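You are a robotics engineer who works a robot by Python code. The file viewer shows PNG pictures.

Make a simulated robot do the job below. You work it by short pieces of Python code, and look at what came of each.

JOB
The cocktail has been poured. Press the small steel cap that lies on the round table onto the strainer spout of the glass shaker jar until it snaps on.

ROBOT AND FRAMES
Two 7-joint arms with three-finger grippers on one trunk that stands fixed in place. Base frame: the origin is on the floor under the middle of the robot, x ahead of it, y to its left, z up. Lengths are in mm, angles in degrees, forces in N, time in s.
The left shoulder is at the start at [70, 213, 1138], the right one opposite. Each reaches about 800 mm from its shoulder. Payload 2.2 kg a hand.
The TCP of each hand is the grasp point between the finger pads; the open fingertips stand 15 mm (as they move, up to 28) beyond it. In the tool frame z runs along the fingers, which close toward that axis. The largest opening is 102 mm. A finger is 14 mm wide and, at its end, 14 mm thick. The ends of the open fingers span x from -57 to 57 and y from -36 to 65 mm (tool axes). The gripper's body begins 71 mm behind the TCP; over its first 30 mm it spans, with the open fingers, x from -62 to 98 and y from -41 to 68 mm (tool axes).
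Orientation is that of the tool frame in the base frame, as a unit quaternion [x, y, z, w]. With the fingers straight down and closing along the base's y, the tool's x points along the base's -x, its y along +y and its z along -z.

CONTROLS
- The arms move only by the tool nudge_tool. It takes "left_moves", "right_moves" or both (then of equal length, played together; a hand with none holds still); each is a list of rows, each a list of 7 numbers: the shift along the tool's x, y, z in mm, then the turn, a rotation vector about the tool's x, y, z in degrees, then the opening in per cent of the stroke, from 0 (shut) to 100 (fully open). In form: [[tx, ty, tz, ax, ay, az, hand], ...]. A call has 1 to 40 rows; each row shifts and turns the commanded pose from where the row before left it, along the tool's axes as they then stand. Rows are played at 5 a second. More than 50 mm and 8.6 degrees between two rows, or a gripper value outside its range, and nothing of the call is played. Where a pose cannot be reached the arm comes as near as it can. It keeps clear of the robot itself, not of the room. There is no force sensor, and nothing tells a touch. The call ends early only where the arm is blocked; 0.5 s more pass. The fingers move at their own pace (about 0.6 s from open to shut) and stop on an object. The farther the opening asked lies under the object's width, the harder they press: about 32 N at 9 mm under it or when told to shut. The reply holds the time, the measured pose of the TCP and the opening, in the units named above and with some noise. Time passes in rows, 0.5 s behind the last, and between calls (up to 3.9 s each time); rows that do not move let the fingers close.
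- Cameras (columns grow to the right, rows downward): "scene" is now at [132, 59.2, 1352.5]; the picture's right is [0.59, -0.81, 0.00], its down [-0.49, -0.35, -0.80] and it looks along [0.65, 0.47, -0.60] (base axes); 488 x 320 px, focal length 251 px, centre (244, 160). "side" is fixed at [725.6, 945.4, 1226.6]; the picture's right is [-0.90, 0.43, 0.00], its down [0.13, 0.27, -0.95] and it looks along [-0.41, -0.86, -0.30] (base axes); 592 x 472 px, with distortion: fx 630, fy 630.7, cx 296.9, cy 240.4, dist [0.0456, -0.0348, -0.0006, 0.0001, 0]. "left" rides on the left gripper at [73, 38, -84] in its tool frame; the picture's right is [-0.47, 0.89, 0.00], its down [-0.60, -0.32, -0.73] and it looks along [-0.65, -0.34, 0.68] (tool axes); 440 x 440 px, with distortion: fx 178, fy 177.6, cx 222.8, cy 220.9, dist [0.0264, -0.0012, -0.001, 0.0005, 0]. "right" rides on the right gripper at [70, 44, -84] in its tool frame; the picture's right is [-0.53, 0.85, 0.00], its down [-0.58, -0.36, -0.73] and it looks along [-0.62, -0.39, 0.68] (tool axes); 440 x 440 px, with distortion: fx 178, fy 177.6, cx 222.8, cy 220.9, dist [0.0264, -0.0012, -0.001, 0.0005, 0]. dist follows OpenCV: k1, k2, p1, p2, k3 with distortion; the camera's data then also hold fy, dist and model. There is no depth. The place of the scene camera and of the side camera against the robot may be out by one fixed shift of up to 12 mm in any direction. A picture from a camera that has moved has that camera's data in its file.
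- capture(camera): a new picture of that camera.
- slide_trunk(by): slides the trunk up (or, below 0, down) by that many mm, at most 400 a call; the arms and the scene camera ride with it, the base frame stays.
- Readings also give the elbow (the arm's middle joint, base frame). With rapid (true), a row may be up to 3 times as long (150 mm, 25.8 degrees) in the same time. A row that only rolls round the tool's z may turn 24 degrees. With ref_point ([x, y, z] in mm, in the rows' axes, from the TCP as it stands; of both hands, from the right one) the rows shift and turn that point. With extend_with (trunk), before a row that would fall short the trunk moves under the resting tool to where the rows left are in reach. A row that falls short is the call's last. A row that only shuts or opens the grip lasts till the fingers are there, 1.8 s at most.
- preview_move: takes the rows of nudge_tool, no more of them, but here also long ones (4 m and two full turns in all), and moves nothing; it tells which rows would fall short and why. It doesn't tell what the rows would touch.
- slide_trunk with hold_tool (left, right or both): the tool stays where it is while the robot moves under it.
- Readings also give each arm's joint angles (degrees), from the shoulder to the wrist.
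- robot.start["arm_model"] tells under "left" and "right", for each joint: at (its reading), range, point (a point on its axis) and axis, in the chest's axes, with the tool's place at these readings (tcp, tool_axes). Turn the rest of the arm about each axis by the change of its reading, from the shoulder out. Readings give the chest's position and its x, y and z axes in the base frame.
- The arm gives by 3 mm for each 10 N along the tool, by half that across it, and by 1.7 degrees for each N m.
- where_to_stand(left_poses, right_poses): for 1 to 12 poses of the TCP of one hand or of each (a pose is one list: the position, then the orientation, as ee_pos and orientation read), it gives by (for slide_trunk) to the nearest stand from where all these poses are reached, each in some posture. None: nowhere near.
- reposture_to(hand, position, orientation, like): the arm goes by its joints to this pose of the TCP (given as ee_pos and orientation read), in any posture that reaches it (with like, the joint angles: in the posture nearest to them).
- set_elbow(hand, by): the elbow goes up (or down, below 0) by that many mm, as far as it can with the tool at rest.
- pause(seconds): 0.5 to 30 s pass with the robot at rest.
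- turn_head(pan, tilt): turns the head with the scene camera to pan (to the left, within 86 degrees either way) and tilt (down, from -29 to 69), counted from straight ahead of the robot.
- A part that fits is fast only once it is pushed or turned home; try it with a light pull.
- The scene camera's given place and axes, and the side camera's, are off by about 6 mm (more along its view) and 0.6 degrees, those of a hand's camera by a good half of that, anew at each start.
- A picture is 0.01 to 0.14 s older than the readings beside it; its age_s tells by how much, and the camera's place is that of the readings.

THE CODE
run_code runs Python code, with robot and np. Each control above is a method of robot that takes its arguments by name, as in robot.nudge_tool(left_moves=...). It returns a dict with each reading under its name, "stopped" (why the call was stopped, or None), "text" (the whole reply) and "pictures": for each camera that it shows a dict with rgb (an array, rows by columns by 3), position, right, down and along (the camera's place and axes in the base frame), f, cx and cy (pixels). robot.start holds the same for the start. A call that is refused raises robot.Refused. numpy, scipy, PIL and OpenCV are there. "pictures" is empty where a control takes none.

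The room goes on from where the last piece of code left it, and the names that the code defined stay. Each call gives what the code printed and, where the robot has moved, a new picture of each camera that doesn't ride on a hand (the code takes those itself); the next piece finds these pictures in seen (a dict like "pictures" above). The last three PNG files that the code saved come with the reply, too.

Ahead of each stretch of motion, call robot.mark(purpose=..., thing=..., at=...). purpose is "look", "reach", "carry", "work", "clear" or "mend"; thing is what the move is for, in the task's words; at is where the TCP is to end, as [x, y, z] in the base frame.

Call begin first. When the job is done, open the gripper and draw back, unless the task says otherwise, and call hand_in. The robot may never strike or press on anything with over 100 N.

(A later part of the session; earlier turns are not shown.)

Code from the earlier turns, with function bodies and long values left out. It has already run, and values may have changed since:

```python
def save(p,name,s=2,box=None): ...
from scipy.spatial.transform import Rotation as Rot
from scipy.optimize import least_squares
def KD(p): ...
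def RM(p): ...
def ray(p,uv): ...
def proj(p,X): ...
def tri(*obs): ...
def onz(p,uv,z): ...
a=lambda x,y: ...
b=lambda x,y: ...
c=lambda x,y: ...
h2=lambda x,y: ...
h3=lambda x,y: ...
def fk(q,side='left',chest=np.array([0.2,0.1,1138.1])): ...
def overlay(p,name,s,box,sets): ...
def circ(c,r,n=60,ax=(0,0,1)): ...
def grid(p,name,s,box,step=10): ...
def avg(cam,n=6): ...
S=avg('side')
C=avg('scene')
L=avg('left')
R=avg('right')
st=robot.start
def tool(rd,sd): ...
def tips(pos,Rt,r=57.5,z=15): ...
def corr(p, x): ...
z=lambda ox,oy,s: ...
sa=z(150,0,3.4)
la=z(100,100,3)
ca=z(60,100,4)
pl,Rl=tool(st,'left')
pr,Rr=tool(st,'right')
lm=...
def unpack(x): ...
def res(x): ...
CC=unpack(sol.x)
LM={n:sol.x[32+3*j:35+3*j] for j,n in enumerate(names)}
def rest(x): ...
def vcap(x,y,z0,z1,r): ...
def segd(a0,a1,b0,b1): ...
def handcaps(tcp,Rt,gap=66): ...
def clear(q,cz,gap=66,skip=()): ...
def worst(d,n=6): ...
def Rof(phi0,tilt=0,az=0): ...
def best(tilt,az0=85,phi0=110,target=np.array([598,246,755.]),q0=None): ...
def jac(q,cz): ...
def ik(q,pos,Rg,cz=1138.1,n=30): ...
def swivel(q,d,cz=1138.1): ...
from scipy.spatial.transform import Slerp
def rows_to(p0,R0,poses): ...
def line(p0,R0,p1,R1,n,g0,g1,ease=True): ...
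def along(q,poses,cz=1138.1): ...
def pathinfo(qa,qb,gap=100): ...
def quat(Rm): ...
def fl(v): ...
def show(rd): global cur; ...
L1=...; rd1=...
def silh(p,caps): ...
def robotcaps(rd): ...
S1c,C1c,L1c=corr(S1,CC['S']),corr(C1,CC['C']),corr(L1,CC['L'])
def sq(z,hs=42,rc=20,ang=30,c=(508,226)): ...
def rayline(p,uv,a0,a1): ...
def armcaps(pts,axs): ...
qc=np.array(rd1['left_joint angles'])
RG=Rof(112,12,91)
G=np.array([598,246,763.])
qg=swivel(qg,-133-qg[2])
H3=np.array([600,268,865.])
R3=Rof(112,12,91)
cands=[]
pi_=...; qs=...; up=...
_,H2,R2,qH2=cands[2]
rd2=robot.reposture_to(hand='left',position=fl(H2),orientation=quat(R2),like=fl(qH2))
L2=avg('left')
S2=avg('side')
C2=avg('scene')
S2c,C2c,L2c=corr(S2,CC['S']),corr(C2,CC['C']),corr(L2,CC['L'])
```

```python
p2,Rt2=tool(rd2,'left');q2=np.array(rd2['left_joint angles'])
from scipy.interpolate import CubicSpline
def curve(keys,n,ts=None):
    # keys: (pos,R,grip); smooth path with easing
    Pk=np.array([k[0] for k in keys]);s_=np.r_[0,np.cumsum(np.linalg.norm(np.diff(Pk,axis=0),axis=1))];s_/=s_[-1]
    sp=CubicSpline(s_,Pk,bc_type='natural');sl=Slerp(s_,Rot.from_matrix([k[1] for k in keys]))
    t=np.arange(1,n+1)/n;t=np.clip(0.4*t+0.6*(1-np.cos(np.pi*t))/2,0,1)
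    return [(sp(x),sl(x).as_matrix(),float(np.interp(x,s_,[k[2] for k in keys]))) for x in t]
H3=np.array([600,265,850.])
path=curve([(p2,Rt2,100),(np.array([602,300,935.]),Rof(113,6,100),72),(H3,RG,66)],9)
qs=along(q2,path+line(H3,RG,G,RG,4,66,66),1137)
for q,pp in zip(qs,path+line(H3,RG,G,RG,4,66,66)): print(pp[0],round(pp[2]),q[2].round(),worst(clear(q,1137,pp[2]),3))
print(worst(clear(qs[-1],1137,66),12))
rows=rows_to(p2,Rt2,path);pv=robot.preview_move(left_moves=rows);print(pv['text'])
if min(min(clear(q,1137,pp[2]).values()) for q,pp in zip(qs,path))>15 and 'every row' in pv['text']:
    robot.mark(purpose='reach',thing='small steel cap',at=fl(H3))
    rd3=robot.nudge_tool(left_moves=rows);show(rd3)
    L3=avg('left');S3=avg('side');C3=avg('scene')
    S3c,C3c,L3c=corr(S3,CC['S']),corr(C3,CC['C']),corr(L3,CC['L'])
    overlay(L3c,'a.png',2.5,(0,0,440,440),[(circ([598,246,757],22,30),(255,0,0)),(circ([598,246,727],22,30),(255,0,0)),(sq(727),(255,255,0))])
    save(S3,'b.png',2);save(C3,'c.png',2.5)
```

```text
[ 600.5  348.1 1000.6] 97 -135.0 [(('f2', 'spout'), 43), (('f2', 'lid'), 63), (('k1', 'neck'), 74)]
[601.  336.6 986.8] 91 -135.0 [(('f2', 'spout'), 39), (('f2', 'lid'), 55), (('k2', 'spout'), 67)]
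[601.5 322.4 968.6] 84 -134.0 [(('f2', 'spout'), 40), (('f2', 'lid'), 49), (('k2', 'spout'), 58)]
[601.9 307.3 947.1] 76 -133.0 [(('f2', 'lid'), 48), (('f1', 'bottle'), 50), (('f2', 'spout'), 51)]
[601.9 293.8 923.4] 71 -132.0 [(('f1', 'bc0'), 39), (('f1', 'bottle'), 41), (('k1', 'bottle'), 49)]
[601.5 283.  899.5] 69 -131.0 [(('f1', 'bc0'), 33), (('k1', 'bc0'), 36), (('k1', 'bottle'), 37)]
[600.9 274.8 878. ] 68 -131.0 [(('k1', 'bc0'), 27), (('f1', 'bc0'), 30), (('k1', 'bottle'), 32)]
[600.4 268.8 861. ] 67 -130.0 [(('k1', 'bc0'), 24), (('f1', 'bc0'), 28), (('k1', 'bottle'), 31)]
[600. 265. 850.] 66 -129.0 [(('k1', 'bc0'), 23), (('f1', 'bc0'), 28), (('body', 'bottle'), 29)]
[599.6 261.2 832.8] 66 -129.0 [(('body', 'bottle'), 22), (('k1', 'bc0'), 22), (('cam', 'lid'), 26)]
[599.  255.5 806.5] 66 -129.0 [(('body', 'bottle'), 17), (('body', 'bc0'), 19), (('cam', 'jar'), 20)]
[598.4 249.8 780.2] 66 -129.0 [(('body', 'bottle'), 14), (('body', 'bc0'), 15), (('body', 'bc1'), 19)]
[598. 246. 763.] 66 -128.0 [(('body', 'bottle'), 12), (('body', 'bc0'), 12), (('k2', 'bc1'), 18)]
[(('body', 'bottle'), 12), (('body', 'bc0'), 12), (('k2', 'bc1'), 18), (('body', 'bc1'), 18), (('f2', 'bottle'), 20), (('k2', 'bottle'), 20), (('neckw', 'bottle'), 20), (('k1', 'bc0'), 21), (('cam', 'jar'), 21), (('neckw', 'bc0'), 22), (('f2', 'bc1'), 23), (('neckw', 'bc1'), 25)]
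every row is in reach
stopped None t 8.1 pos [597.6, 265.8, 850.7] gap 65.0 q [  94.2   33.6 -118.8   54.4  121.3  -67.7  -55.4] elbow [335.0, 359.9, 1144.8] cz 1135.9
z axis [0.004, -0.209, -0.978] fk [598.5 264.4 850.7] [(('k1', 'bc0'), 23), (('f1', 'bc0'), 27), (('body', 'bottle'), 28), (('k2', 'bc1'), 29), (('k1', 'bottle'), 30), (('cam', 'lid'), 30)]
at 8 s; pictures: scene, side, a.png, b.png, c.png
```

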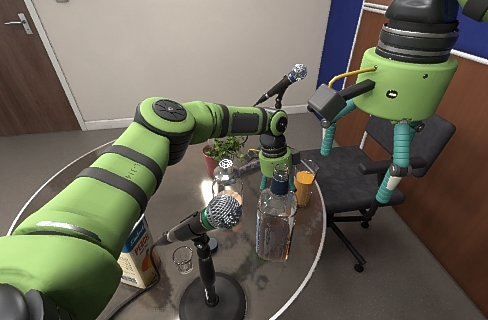

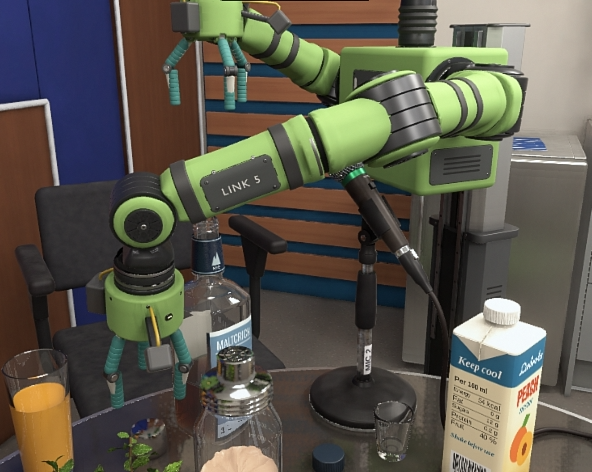

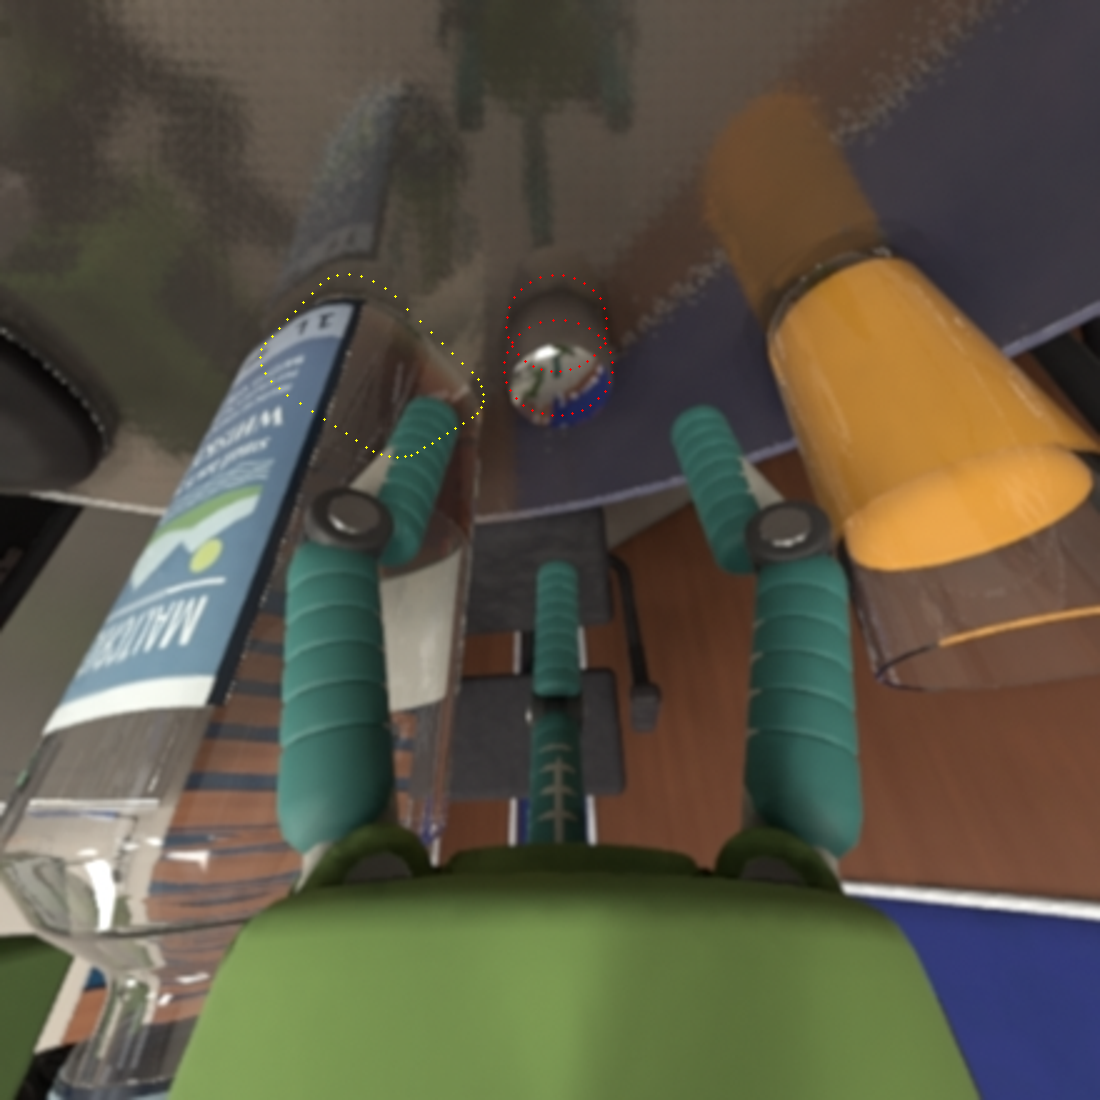

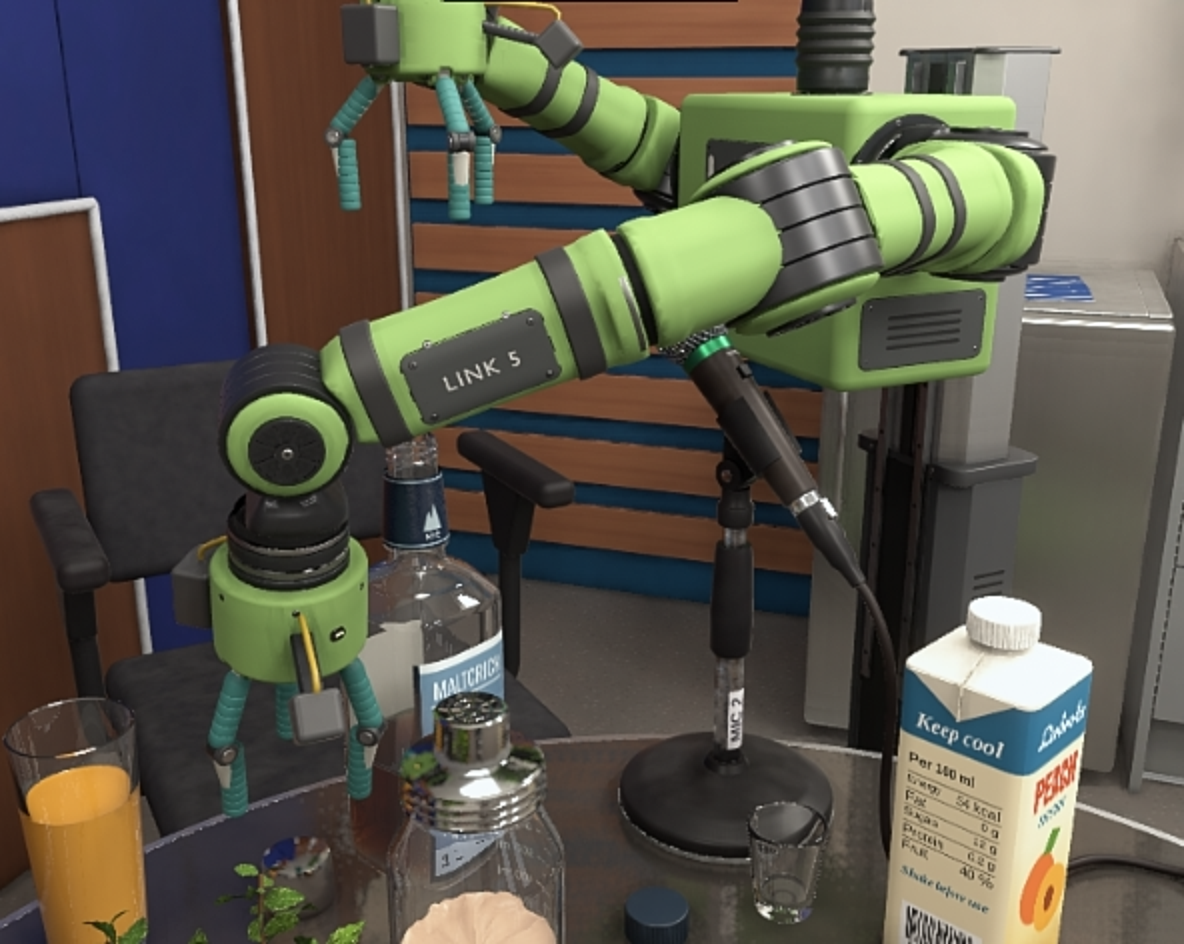

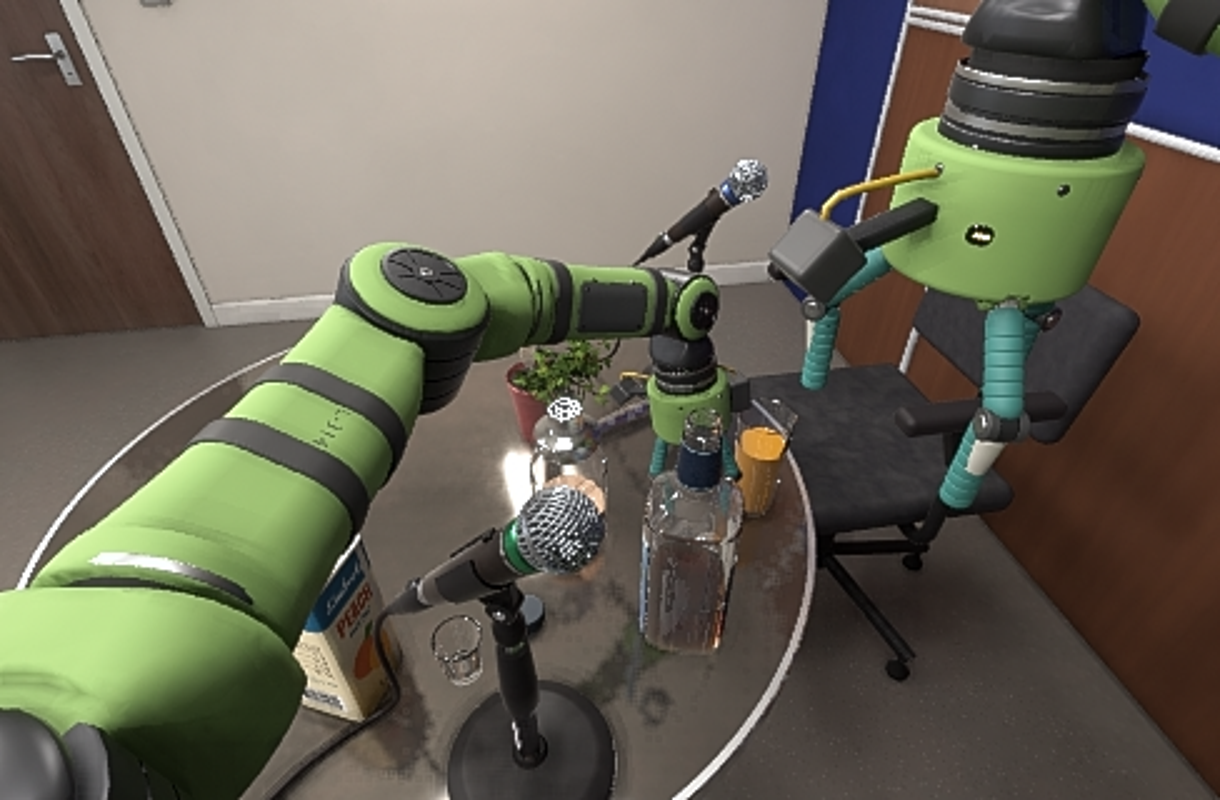

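```python
def enh(p,g=0.6,lo=10,hi=220):
    q=dict(p);q['rgb']=(np.clip((np.array(p['rgb'],float)-lo)/(hi-lo),0,1)**g*255).astype(np.uint8);return q
grid(enh(L3,0.7,30,150),'a.png',12,(185,95,265,185),5)
grid(enh(S3,0.7,10,160),'b.png',10,(95,370,205,472),5)
grid(enh(L2),'c.png',12,(90,55,180,145),5)
q3=np.array(rd3['left_joint angles']);qq=ik(q3,G+[0,-4,0],RG,1136)
for d in (0,8,16,24):
    q=swivel(qq,d,1136);print(q[2].round(),worst({k:v for k,v in clear(q,1136,66).items() if k[0] in('upper','elbow','fore','fore0','wrist')},4))
```

```text
-118.0 [(('upper', 'mic body'), 23), (('fore', 'neck'), 26), (('upper', 'mic head'), 27), (('elbow', 'mic body'), 35)]
-110.0 [(('upper', 'mic body'), 20), (('fore', 'neck'), 27), (('elbow', 'mic body'), 29), (('upper', 'mic head'), 29)]
-102.0 [(('upper', 'mic body'), 16), (('elbow', 'mic body'), 22), (('fore', 'neck'), 28), (('upper', 'mic head'), 30)]
-94.0 [(('upper', 'mic body'), 11), (('elbow', 'mic body'), 14), (('fore', 'neck'), 28), (('fore0', 'mic body'), 31)]
at 8 s; pictures: a.png, b.png, c.png
```

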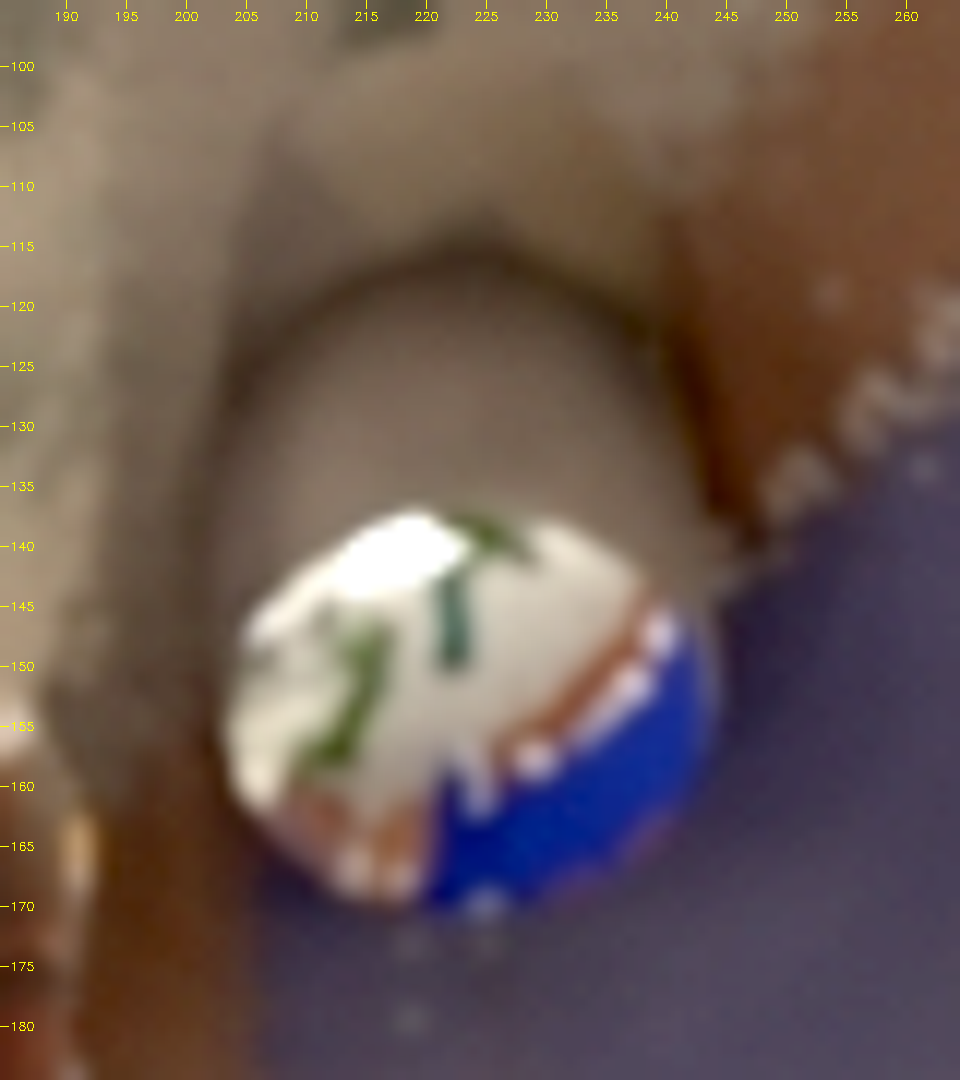

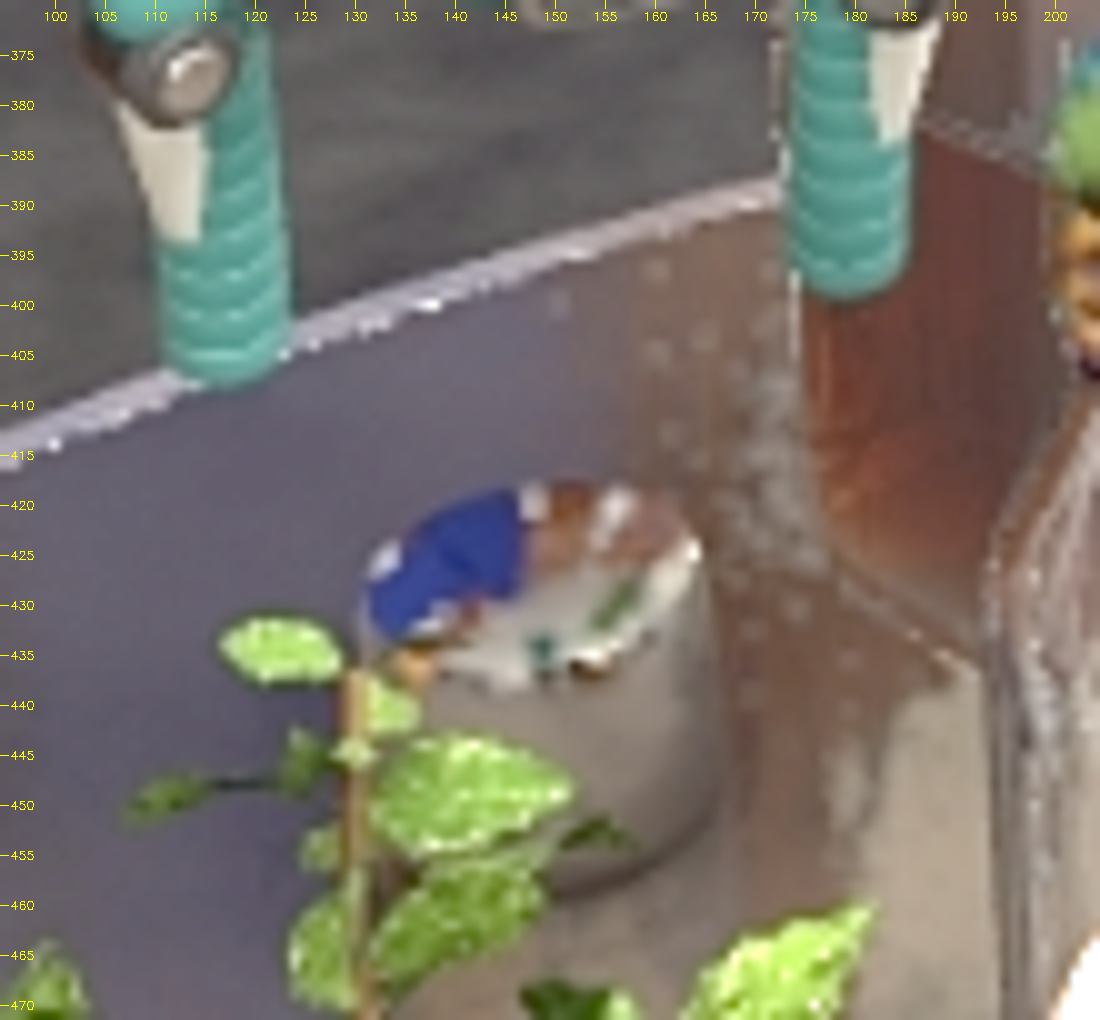

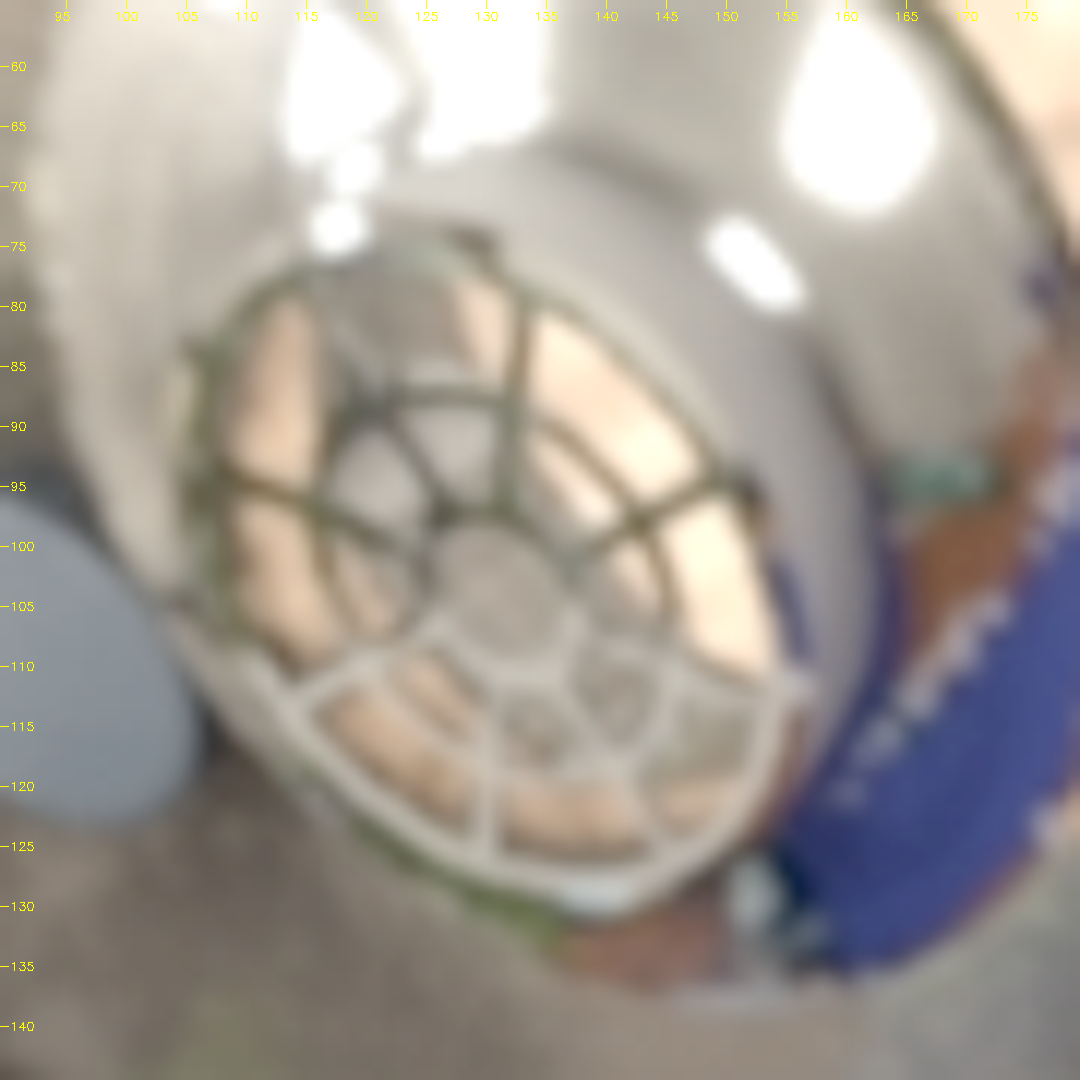

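```python
np.set_printoptions(precision=2)
c7=z(145,70,7);c5=z(60,0,5);a12=z(185,95,12);b10=z(95,370,10);h25=z(0,0,2.5)
views={'S':(S,'S',None),'C':(C,'C',None),'L':(L,'L',0),'R':(R,'R',None),'L1':(L1,'L',1),'L2':(L2,'L',2),'L3':(L3,'L',3)}
# tool poses from the averaged camera data
M0=RM(L);Rl0=Rl;camT=Rl0.T@(np.array(L['position'])-pl);camR=M0@Rl0
def tool_from_cam(p):
    Rt_=RM(p).T@camR;return np.array(p['position'])-Rt_@camT,Rt_
for p,rd in ((L,st),(L1,rd1),(L2,rd2),(L3,rd3)):
    a_,b_=tool_from_cam(p),tool(rd,'left');print(a_[0]-b_[0],np.degrees(Rot.from_matrix(a_[1]@b_[1].T).as_rotvec()))
print(camT, [robot.capture(camera='left')['pictures']['left']['position'] for i in range(4)])
overlay(S2c,'a.png',6,(70,220,250,310),[(circ(t,7,24),(255,0,0)) for t in tips(*tool(rd2,'left'),58.4,13.7)])
overlay(S1c,'b.png',6,(220,180,400,270),[(circ(t,7,24),(255,0,0)) for t in tips(*tool(rd1,'left'),58.4,13.7)])
overlay(enh(S3c),'c.png',8,(95,360,205,472),[(circ(t,7,24),(255,0,0)) for t in tips(*tool(rd3,'left'),40.5,24)]+[(circ([598,242,757],22,30),(255,0,0)),(circ([598,242,727],22,30),(255,0,0))])
```

```text
[0. 0. 0.] [-0.  0. -0.]
[ 1.39  0.38 -1.12] [-0.12 -0.11  0.12]
[ 0.47 -0.66  0.25] [-0.11  0.03  0.09]
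[ 1.84 -1.17 -0.83] [-0.05  0.02  0.02]
[ 74.53  38.1  -85.05] [array([606.1, 364. , 915.6]), array([606.1, 364. , 915.6]), array([606.1, 364. , 915.6]), array([606.1, 364. , 915.6])]
at 8 s; pictures: a.png, b.png, c.png
```

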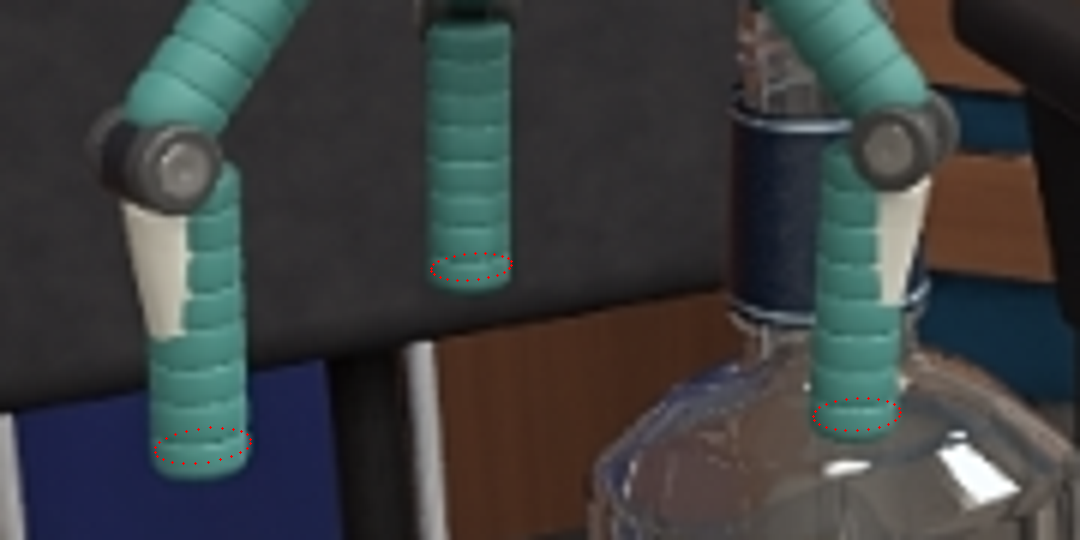

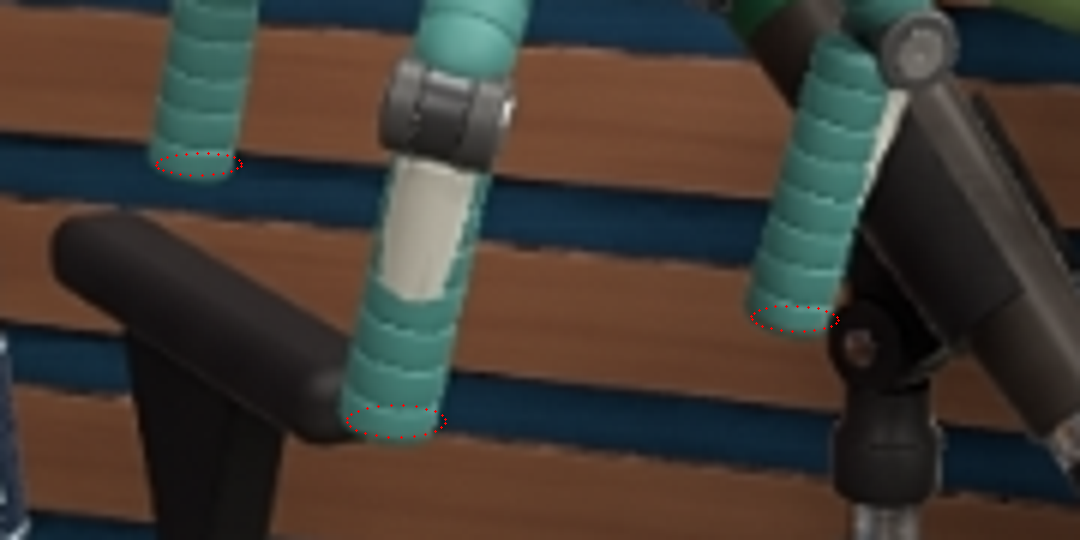

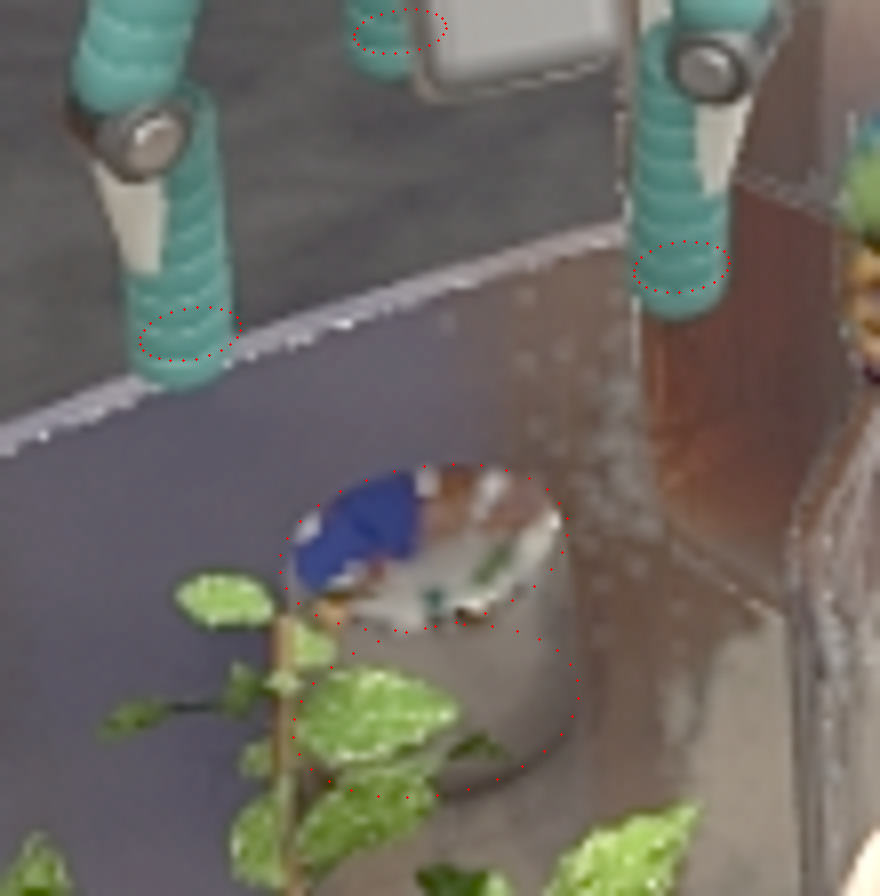

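```python
prs=((L,st),(L1,rd1),(L2,rd2),(L3,rd3))
cT=np.array([tool(rd,'left')[1].T@(np.array(p['position'])-tool(rd,'left')[0]) for p,rd in prs]);print(cT,cT.mean(0))
camT=np.clip(cT.mean(0),np.array([72.5,37.5,-84.5]),np.array([73.5,38.5,-83.5]))
camR=Rot.from_matrix([RM(p)@tool(rd,'left')[1] for p,rd in prs]).mean().as_matrix()
TP=[tool_from_cam(p) for p,rd in prs]
a6=z(70,220,6);b6=z(220,180,6);c8=z(95,360,8)
# fingertip end-face centres: (view,pose,finger,px)
kn=[('S',0,0,sa(1250,657)),('S',0,1,sa(894,609)),('S',0,2,sa(1166,577)),('C',0,0,ca(161,130)),('C',0,2,ca(160,244)),('C',0,1,ca(360,143)),
('L',0,2,la(124,184)),('L',0,0,la(637,201)),('L',0,1,la(369,446)),
('S',1,0,b6(392,430)),('S',1,1,b6(195,173)),('S',1,2,b6(791,326)),('S',2,0,a6(201,464)),('S',2,1,a6(470,282)),('S',2,2,a6(856,428)),
('S',3,0,c8(183,363)),('S',3,2,c8(679,298)),('L3',3,2,h25(430,420)),('L3',3,0,h25(697,428)),('L3',3,1,h25(557,572))]
knr=[('S',0,sa(271,371)),('S',1,sa(85,353)),('S',2,sa(313,344)),('C',0,ca(1060,214)),('C',2,ca(1289,401))]
lm2={k:[o for o in v if o[0]!='R'] for k,v in lm.items() if k not in('m2b',)}
lm2['spout']+=[('L1',c7(712,515)),('L2',(131,104.3))]
lm2['cap']=[('S',(147.5,428)),('L',b(458,675)),('L1',c7(533,657)),('L2',c5(785,866)),('L3',(223.5,154.5))]
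lm2['blue']+=[('L1',h25(383,162)),('L2',c5(160,548))]
lm2['btop']+=[('L1',c7(252,1295))]
n2=list(lm2);X0=np.concatenate([LM[n] for n in n2])
rim=[('L3',a12(470,252)),('L3',a12(330,300)),('L3',a12(610,305)),('L3',a12(235,430)),('L3',a12(690,440)),('S',b10(565,893)),('S',b10(650,865)),('S',b10(712,795))]
def res2(x):
    cc={k:x[6*i:6*i+6] for i,k in enumerate('SCL')};cs={k:corr(v[0],cc[v[1]]) for k,v in views.items() if k!='R'};r=[]
    for k,ip,i,u_ in kn:
        X=(tips(*TP[ip],57+x[18],15+x[19]) if ip<3 else tips(*TP[ip],39.5+x[18],x[20]))[i]
        r+=list((proj(cs[k],X)[0]-u_)/(0.7 if k in 'SC' else 1.2))
    for k,i,u_ in knr: r+=list((proj(cs[k],tips(pr+x[21:24],Rr,57+x[18],15+x[19])[i])[0]-u_)/0.7)
    for j,n in enumerate(n2):
        for k,u_ in lm2[n]: r+=list((proj(cs[k],x[26+3*j:29+3*j])[0]-u_)/(0.6 if n in('spout','blue','cap') else 1.3))
    jc=n2.index('cap')
    for k,u_ in rim: r.append((np.linalg.norm(onz(cs[k],u_,x[24])[:2]-x[26+3*jc:28+3*jc])-x[25])/1.0)
    for k in 'SC': r+=list(cc[k][:3]/8)+list(cc[k][3:]/0.6)
    r+=list(cc['L'][:3]/3)+list(cc['L'][3:]/0.4)+[x[18]/1.5,x[19]/1,(x[25]-22)/.5]+list(x[21:24]/1)
    return np.array(r)
sol2=least_squares(res2,np.r_[CC['S'],CC['C'],CC['L'],0,0,26,0,0,0,727,22,X0],loss='soft_l1')
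CC={k:sol2.x[6*i:6*i+6] for i,k in enumerate('SCL')};print(CC,sol2.x[18:26]);print(sol2.fun.round(1))
LM2={n:sol2.x[26+3*j:29+3*j] for j,n in enumerate(n2)};print(LM2)
```

```text
[[ 74.53  38.1  -85.05]
 [ 74.18  39.1  -83.57]
 [ 73.92  38.25 -85.12]
 [ 73.01  39.44 -83.92]] [ 73.91  38.72 -84.41]
{'S': array([-3.58, -1.09,  6.22,  0.18,  0.  ,  0.04]), 'C': array([ 5.97,  9.43, -0.46,  0.06, -0.01, -0.22]), 'L': array([-0.82, -3.64,  1.48,  0.64,  0.21, -0.14])} [  1.26   0.03  25.06  -1.7    0.07   2.21 728.95  21.82]
[ 0.3 -1.5  0.  -0.4  0.2  0.2 -0.   0.4 -0.3  0.4  0.2 -0.6 -0.8  0.4
 -0.2  0.4 -0.5 -0.4  0.1  2.2 -0.3  2.  -0.1  1.6 -0.  -0.9 -0.3 -0.7
 -0.1 -0.9 -0.2 -0.2 -0.2 -1.3  0.7 -0.6  0.3 -0.4  0.2 -0.3 -0.1 -0.3
 -0.2  0.8 -0.6  0.6  0.3  0.1 -0.3 -0.2  0.2  0.1  0.3  0.2  0.5  0.1
 -1.   2.7  0.2 -0.6  0.3  0.9  0.5 -0.8 -0.1  0.4 -0.3  0.2 -0.1  0.1
 -1.   0.1 -0.2 -0.5  0.5  0.5 -0.2  0.   0.2 -0.1 -1.1  0.1  0.2  0.
  0.3 -0.6  0.3 -0.   0.1  0.1  0.3 -0.4  0.4 -1.9  0.   1.4  0.8  0.1
 -0.4  0.2 -0.2 -0.8 -0.2 -0.2 -0.  -0.  -0.1  0.  -0.2 -0.  -0.3  0.1
  1.1  0.4  2.1 -0.6 -0.4  0.1  0.6 -0.1  0.  -0.3 -0.4 -0.2  0.3 -0.7
 -0.4 -0.1  0.8  0.3  0.   0.1  0.7  1.2 -0.1  0.1 -0.  -0.4 -0.3 -1.2
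  0.5  1.6  0.5 -0.3  0.8  0.  -0.4 -1.7  0.1  2.2]
{'spout': array([537.65, 405.22, 926.35]), 'btop': array([ 506.24,  225.65, 1015.32]), 'blue': array([409.5 , 367.39, 746.53]), 'cap': array([597.96, 240.96, 759.01]), 'juice': array([715.46, 242.52, 878.53]), 'mic': array([ 306.88,  214.15, 1069.68]), 'carton': array([253.85, 466.63, 950.57]), 'shot': array([326.18, 380.15, 790.22]), 'mb': array([294.25, 260.08, 760.48]), 'micring': array([274.57, 320.  , 968.37])}
at 8 s; pictures: none, as the robot has not moved
```

```python
np.set_printoptions(precision=1)
p3,Rt3=TP[3];print(p3)
G=np.array([598,245.3,764.8])
path=line(p3,Rt3,G,RG,6,66,62)
rows=rows_to(p3,Rt3,path);pv=robot.preview_move(left_moves=rows);print(pv['text'])
def snap():
    l,s_,c_=avg('left',4),avg('side',4),avg('scene',4)
    return corr(l,CC['L']),corr(s_,CC['S']),corr(c_,CC['C']),tool_from_cam(l)
if 'every row' in pv['text']:
    robot.mark(purpose='reach',thing='small steel cap',at=fl(G))
    rd4=robot.nudge_tool(left_moves=rows);show(rd4)
    L4,S4,C4,T4=snap();print(T4[0])
    capc=[(circ([598,241,757],21.5,40),(255,0,0)),(circ([598,241,728.5],22,40),(255,0,0))]
    overlay(enh(L4,.8,10,200),'a.png',4,(100,90,350,340),capc)
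    overlay(enh(S4,.7,10,180),'b.png',7,(80,330,240,472),capc)
    save(C4,'c.png',2.5)
```

```text
[598.6 265.6 850.2]
every row is in reach
stopped None t 10.0 pos [597.8, 245.2, 766.1] gap 61.3 q [  81.6   26.6 -116.6   43.3  121.   -61.7  -59.9] elbow [346.8, 326.6, 1091.2] cz 1141.3
z axis [-0.002, -0.205, -0.979] fk [598.7 245.7 764.4] [(('body', 'bc0'), 12), (('body', 'bottle'), 13), (('body', 'bc1'), 19), (('k2', 'bc1'), 20), (('k2', 'bottle'), 21), (('f2', 'bottle'), 21)]
[598.4 245.2 765. ]
at 10 s; pictures: scene, side, a.png, b.png, c.png
```

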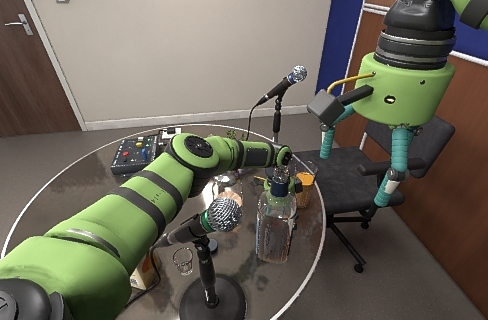

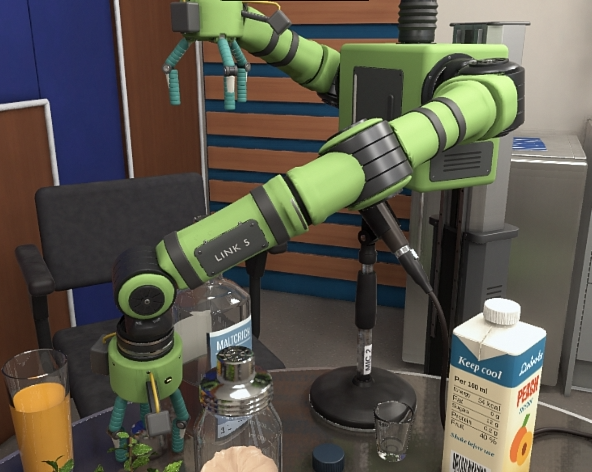

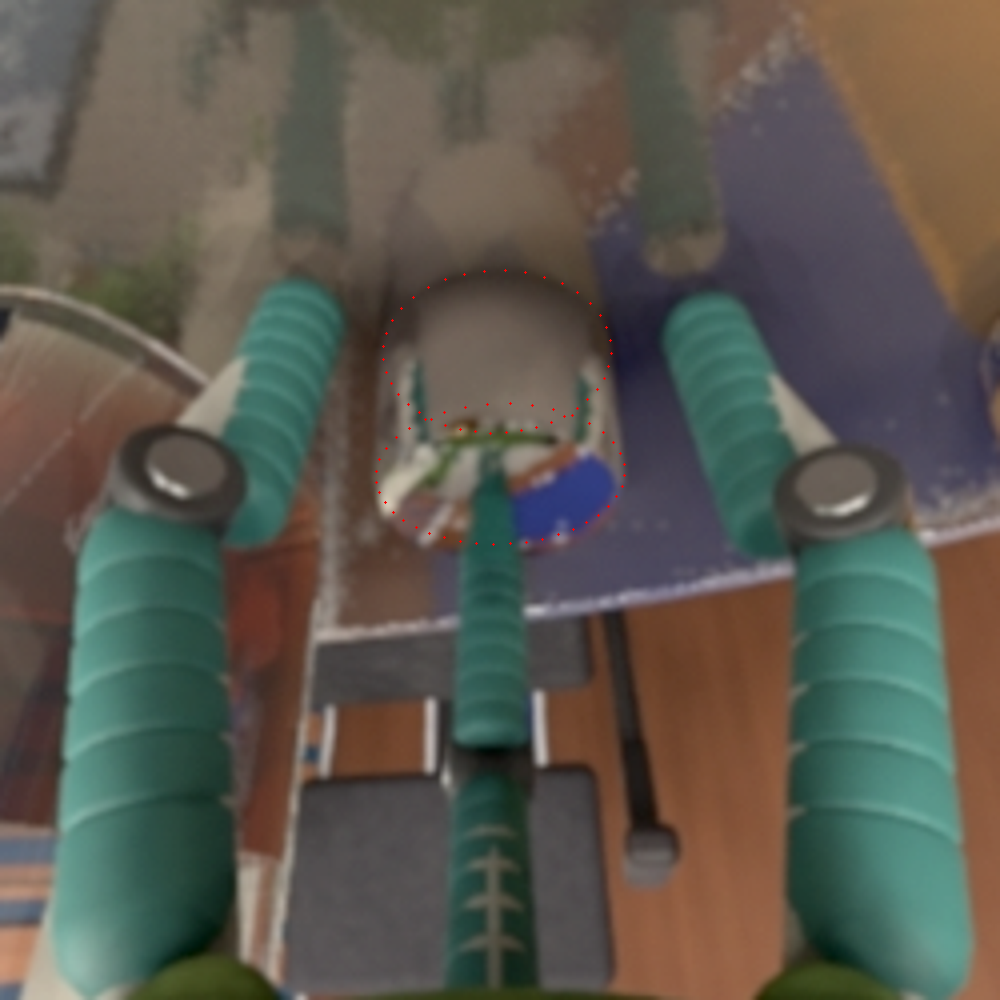

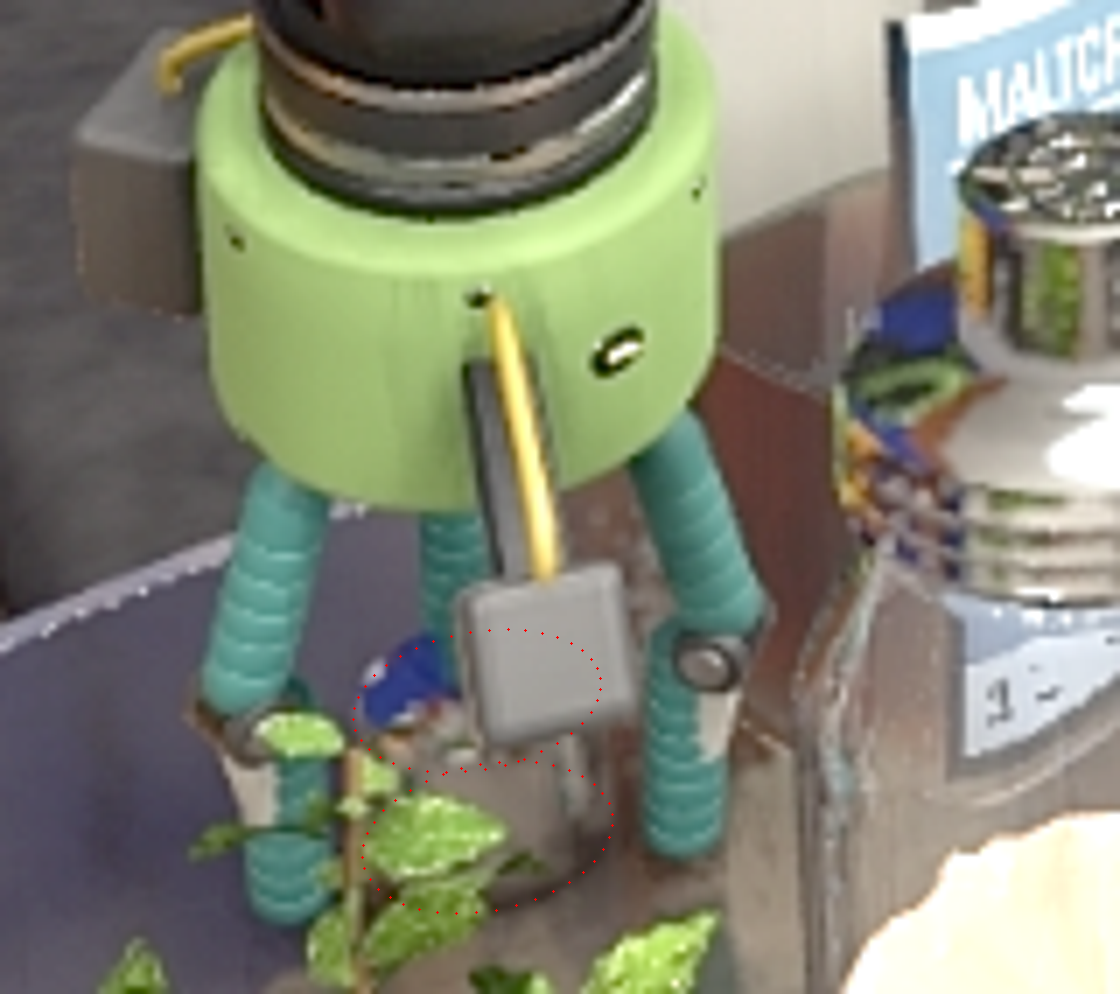

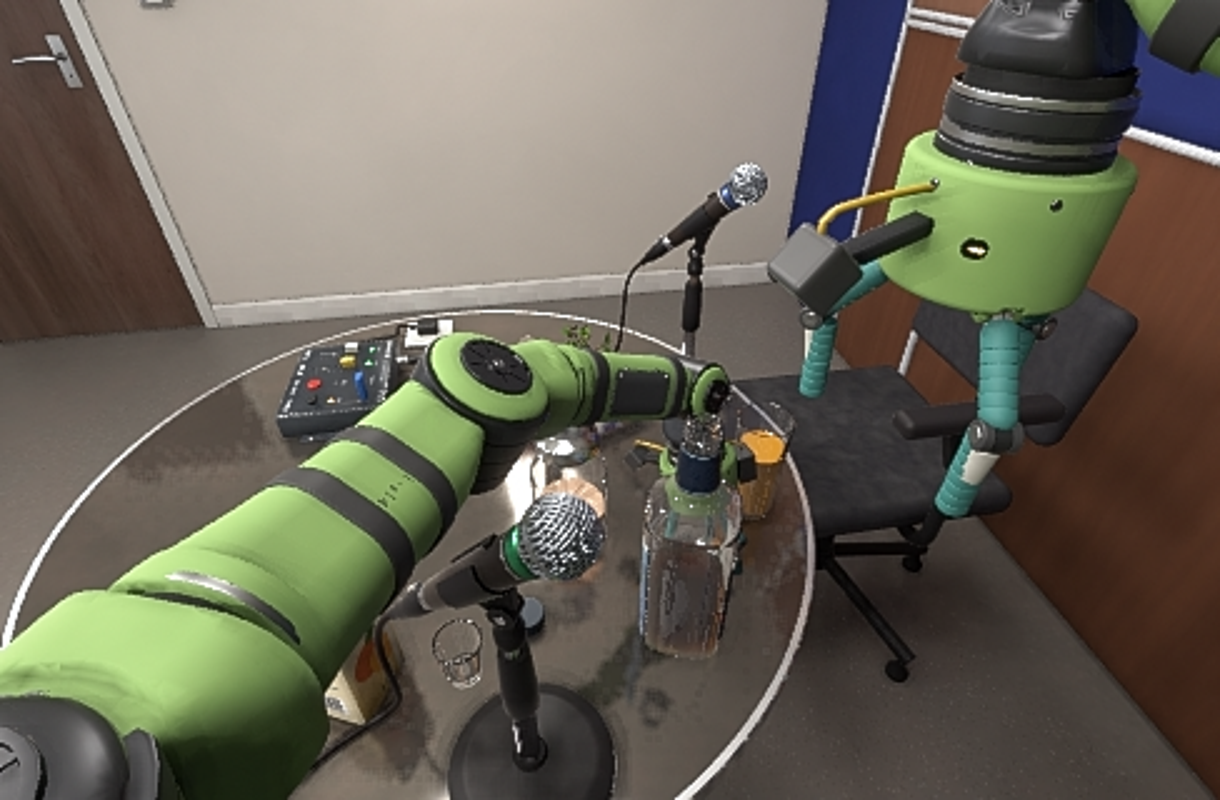

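```python
robot.mark(purpose='reach',thing='small steel cap',at=fl(G))
rd5=robot.nudge_tool(left_moves=[[0,0,0,0,0,0,g] for g in (52,44,36,28)]);show(rd5)
L5,S5,C5,T5=snap();print(T5[0])
overlay(enh(L5,.8,10,200),'a.png',6,(140,120,310,290),capc)
overlay(enh(S5,.7,10,180),'b.png',9,(95,380,205,472),capc)
```

```text
stopped None t 11.6 pos [597.8, 245.1, 766.5] gap 42.6 q [  81.7   26.7 -116.6   43.5  120.9  -61.7  -59.8] elbow [345.3, 325.3, 1089.1] cz 1141.3
z axis [-0.002, -0.205, -0.979] fk [598.7 245.9 765. ] [(('body', 'bc0'), 12), (('body', 'bottle'), 13), (('body', 'bc1'), 19), (('neckw', 'bottle'), 21), (('neckw', 'bc0'), 22), (('upper', 'mic body'), 22)]
[598.4 245.2 765.4]
at 12 s; pictures: scene, side, a.png, b.png
```

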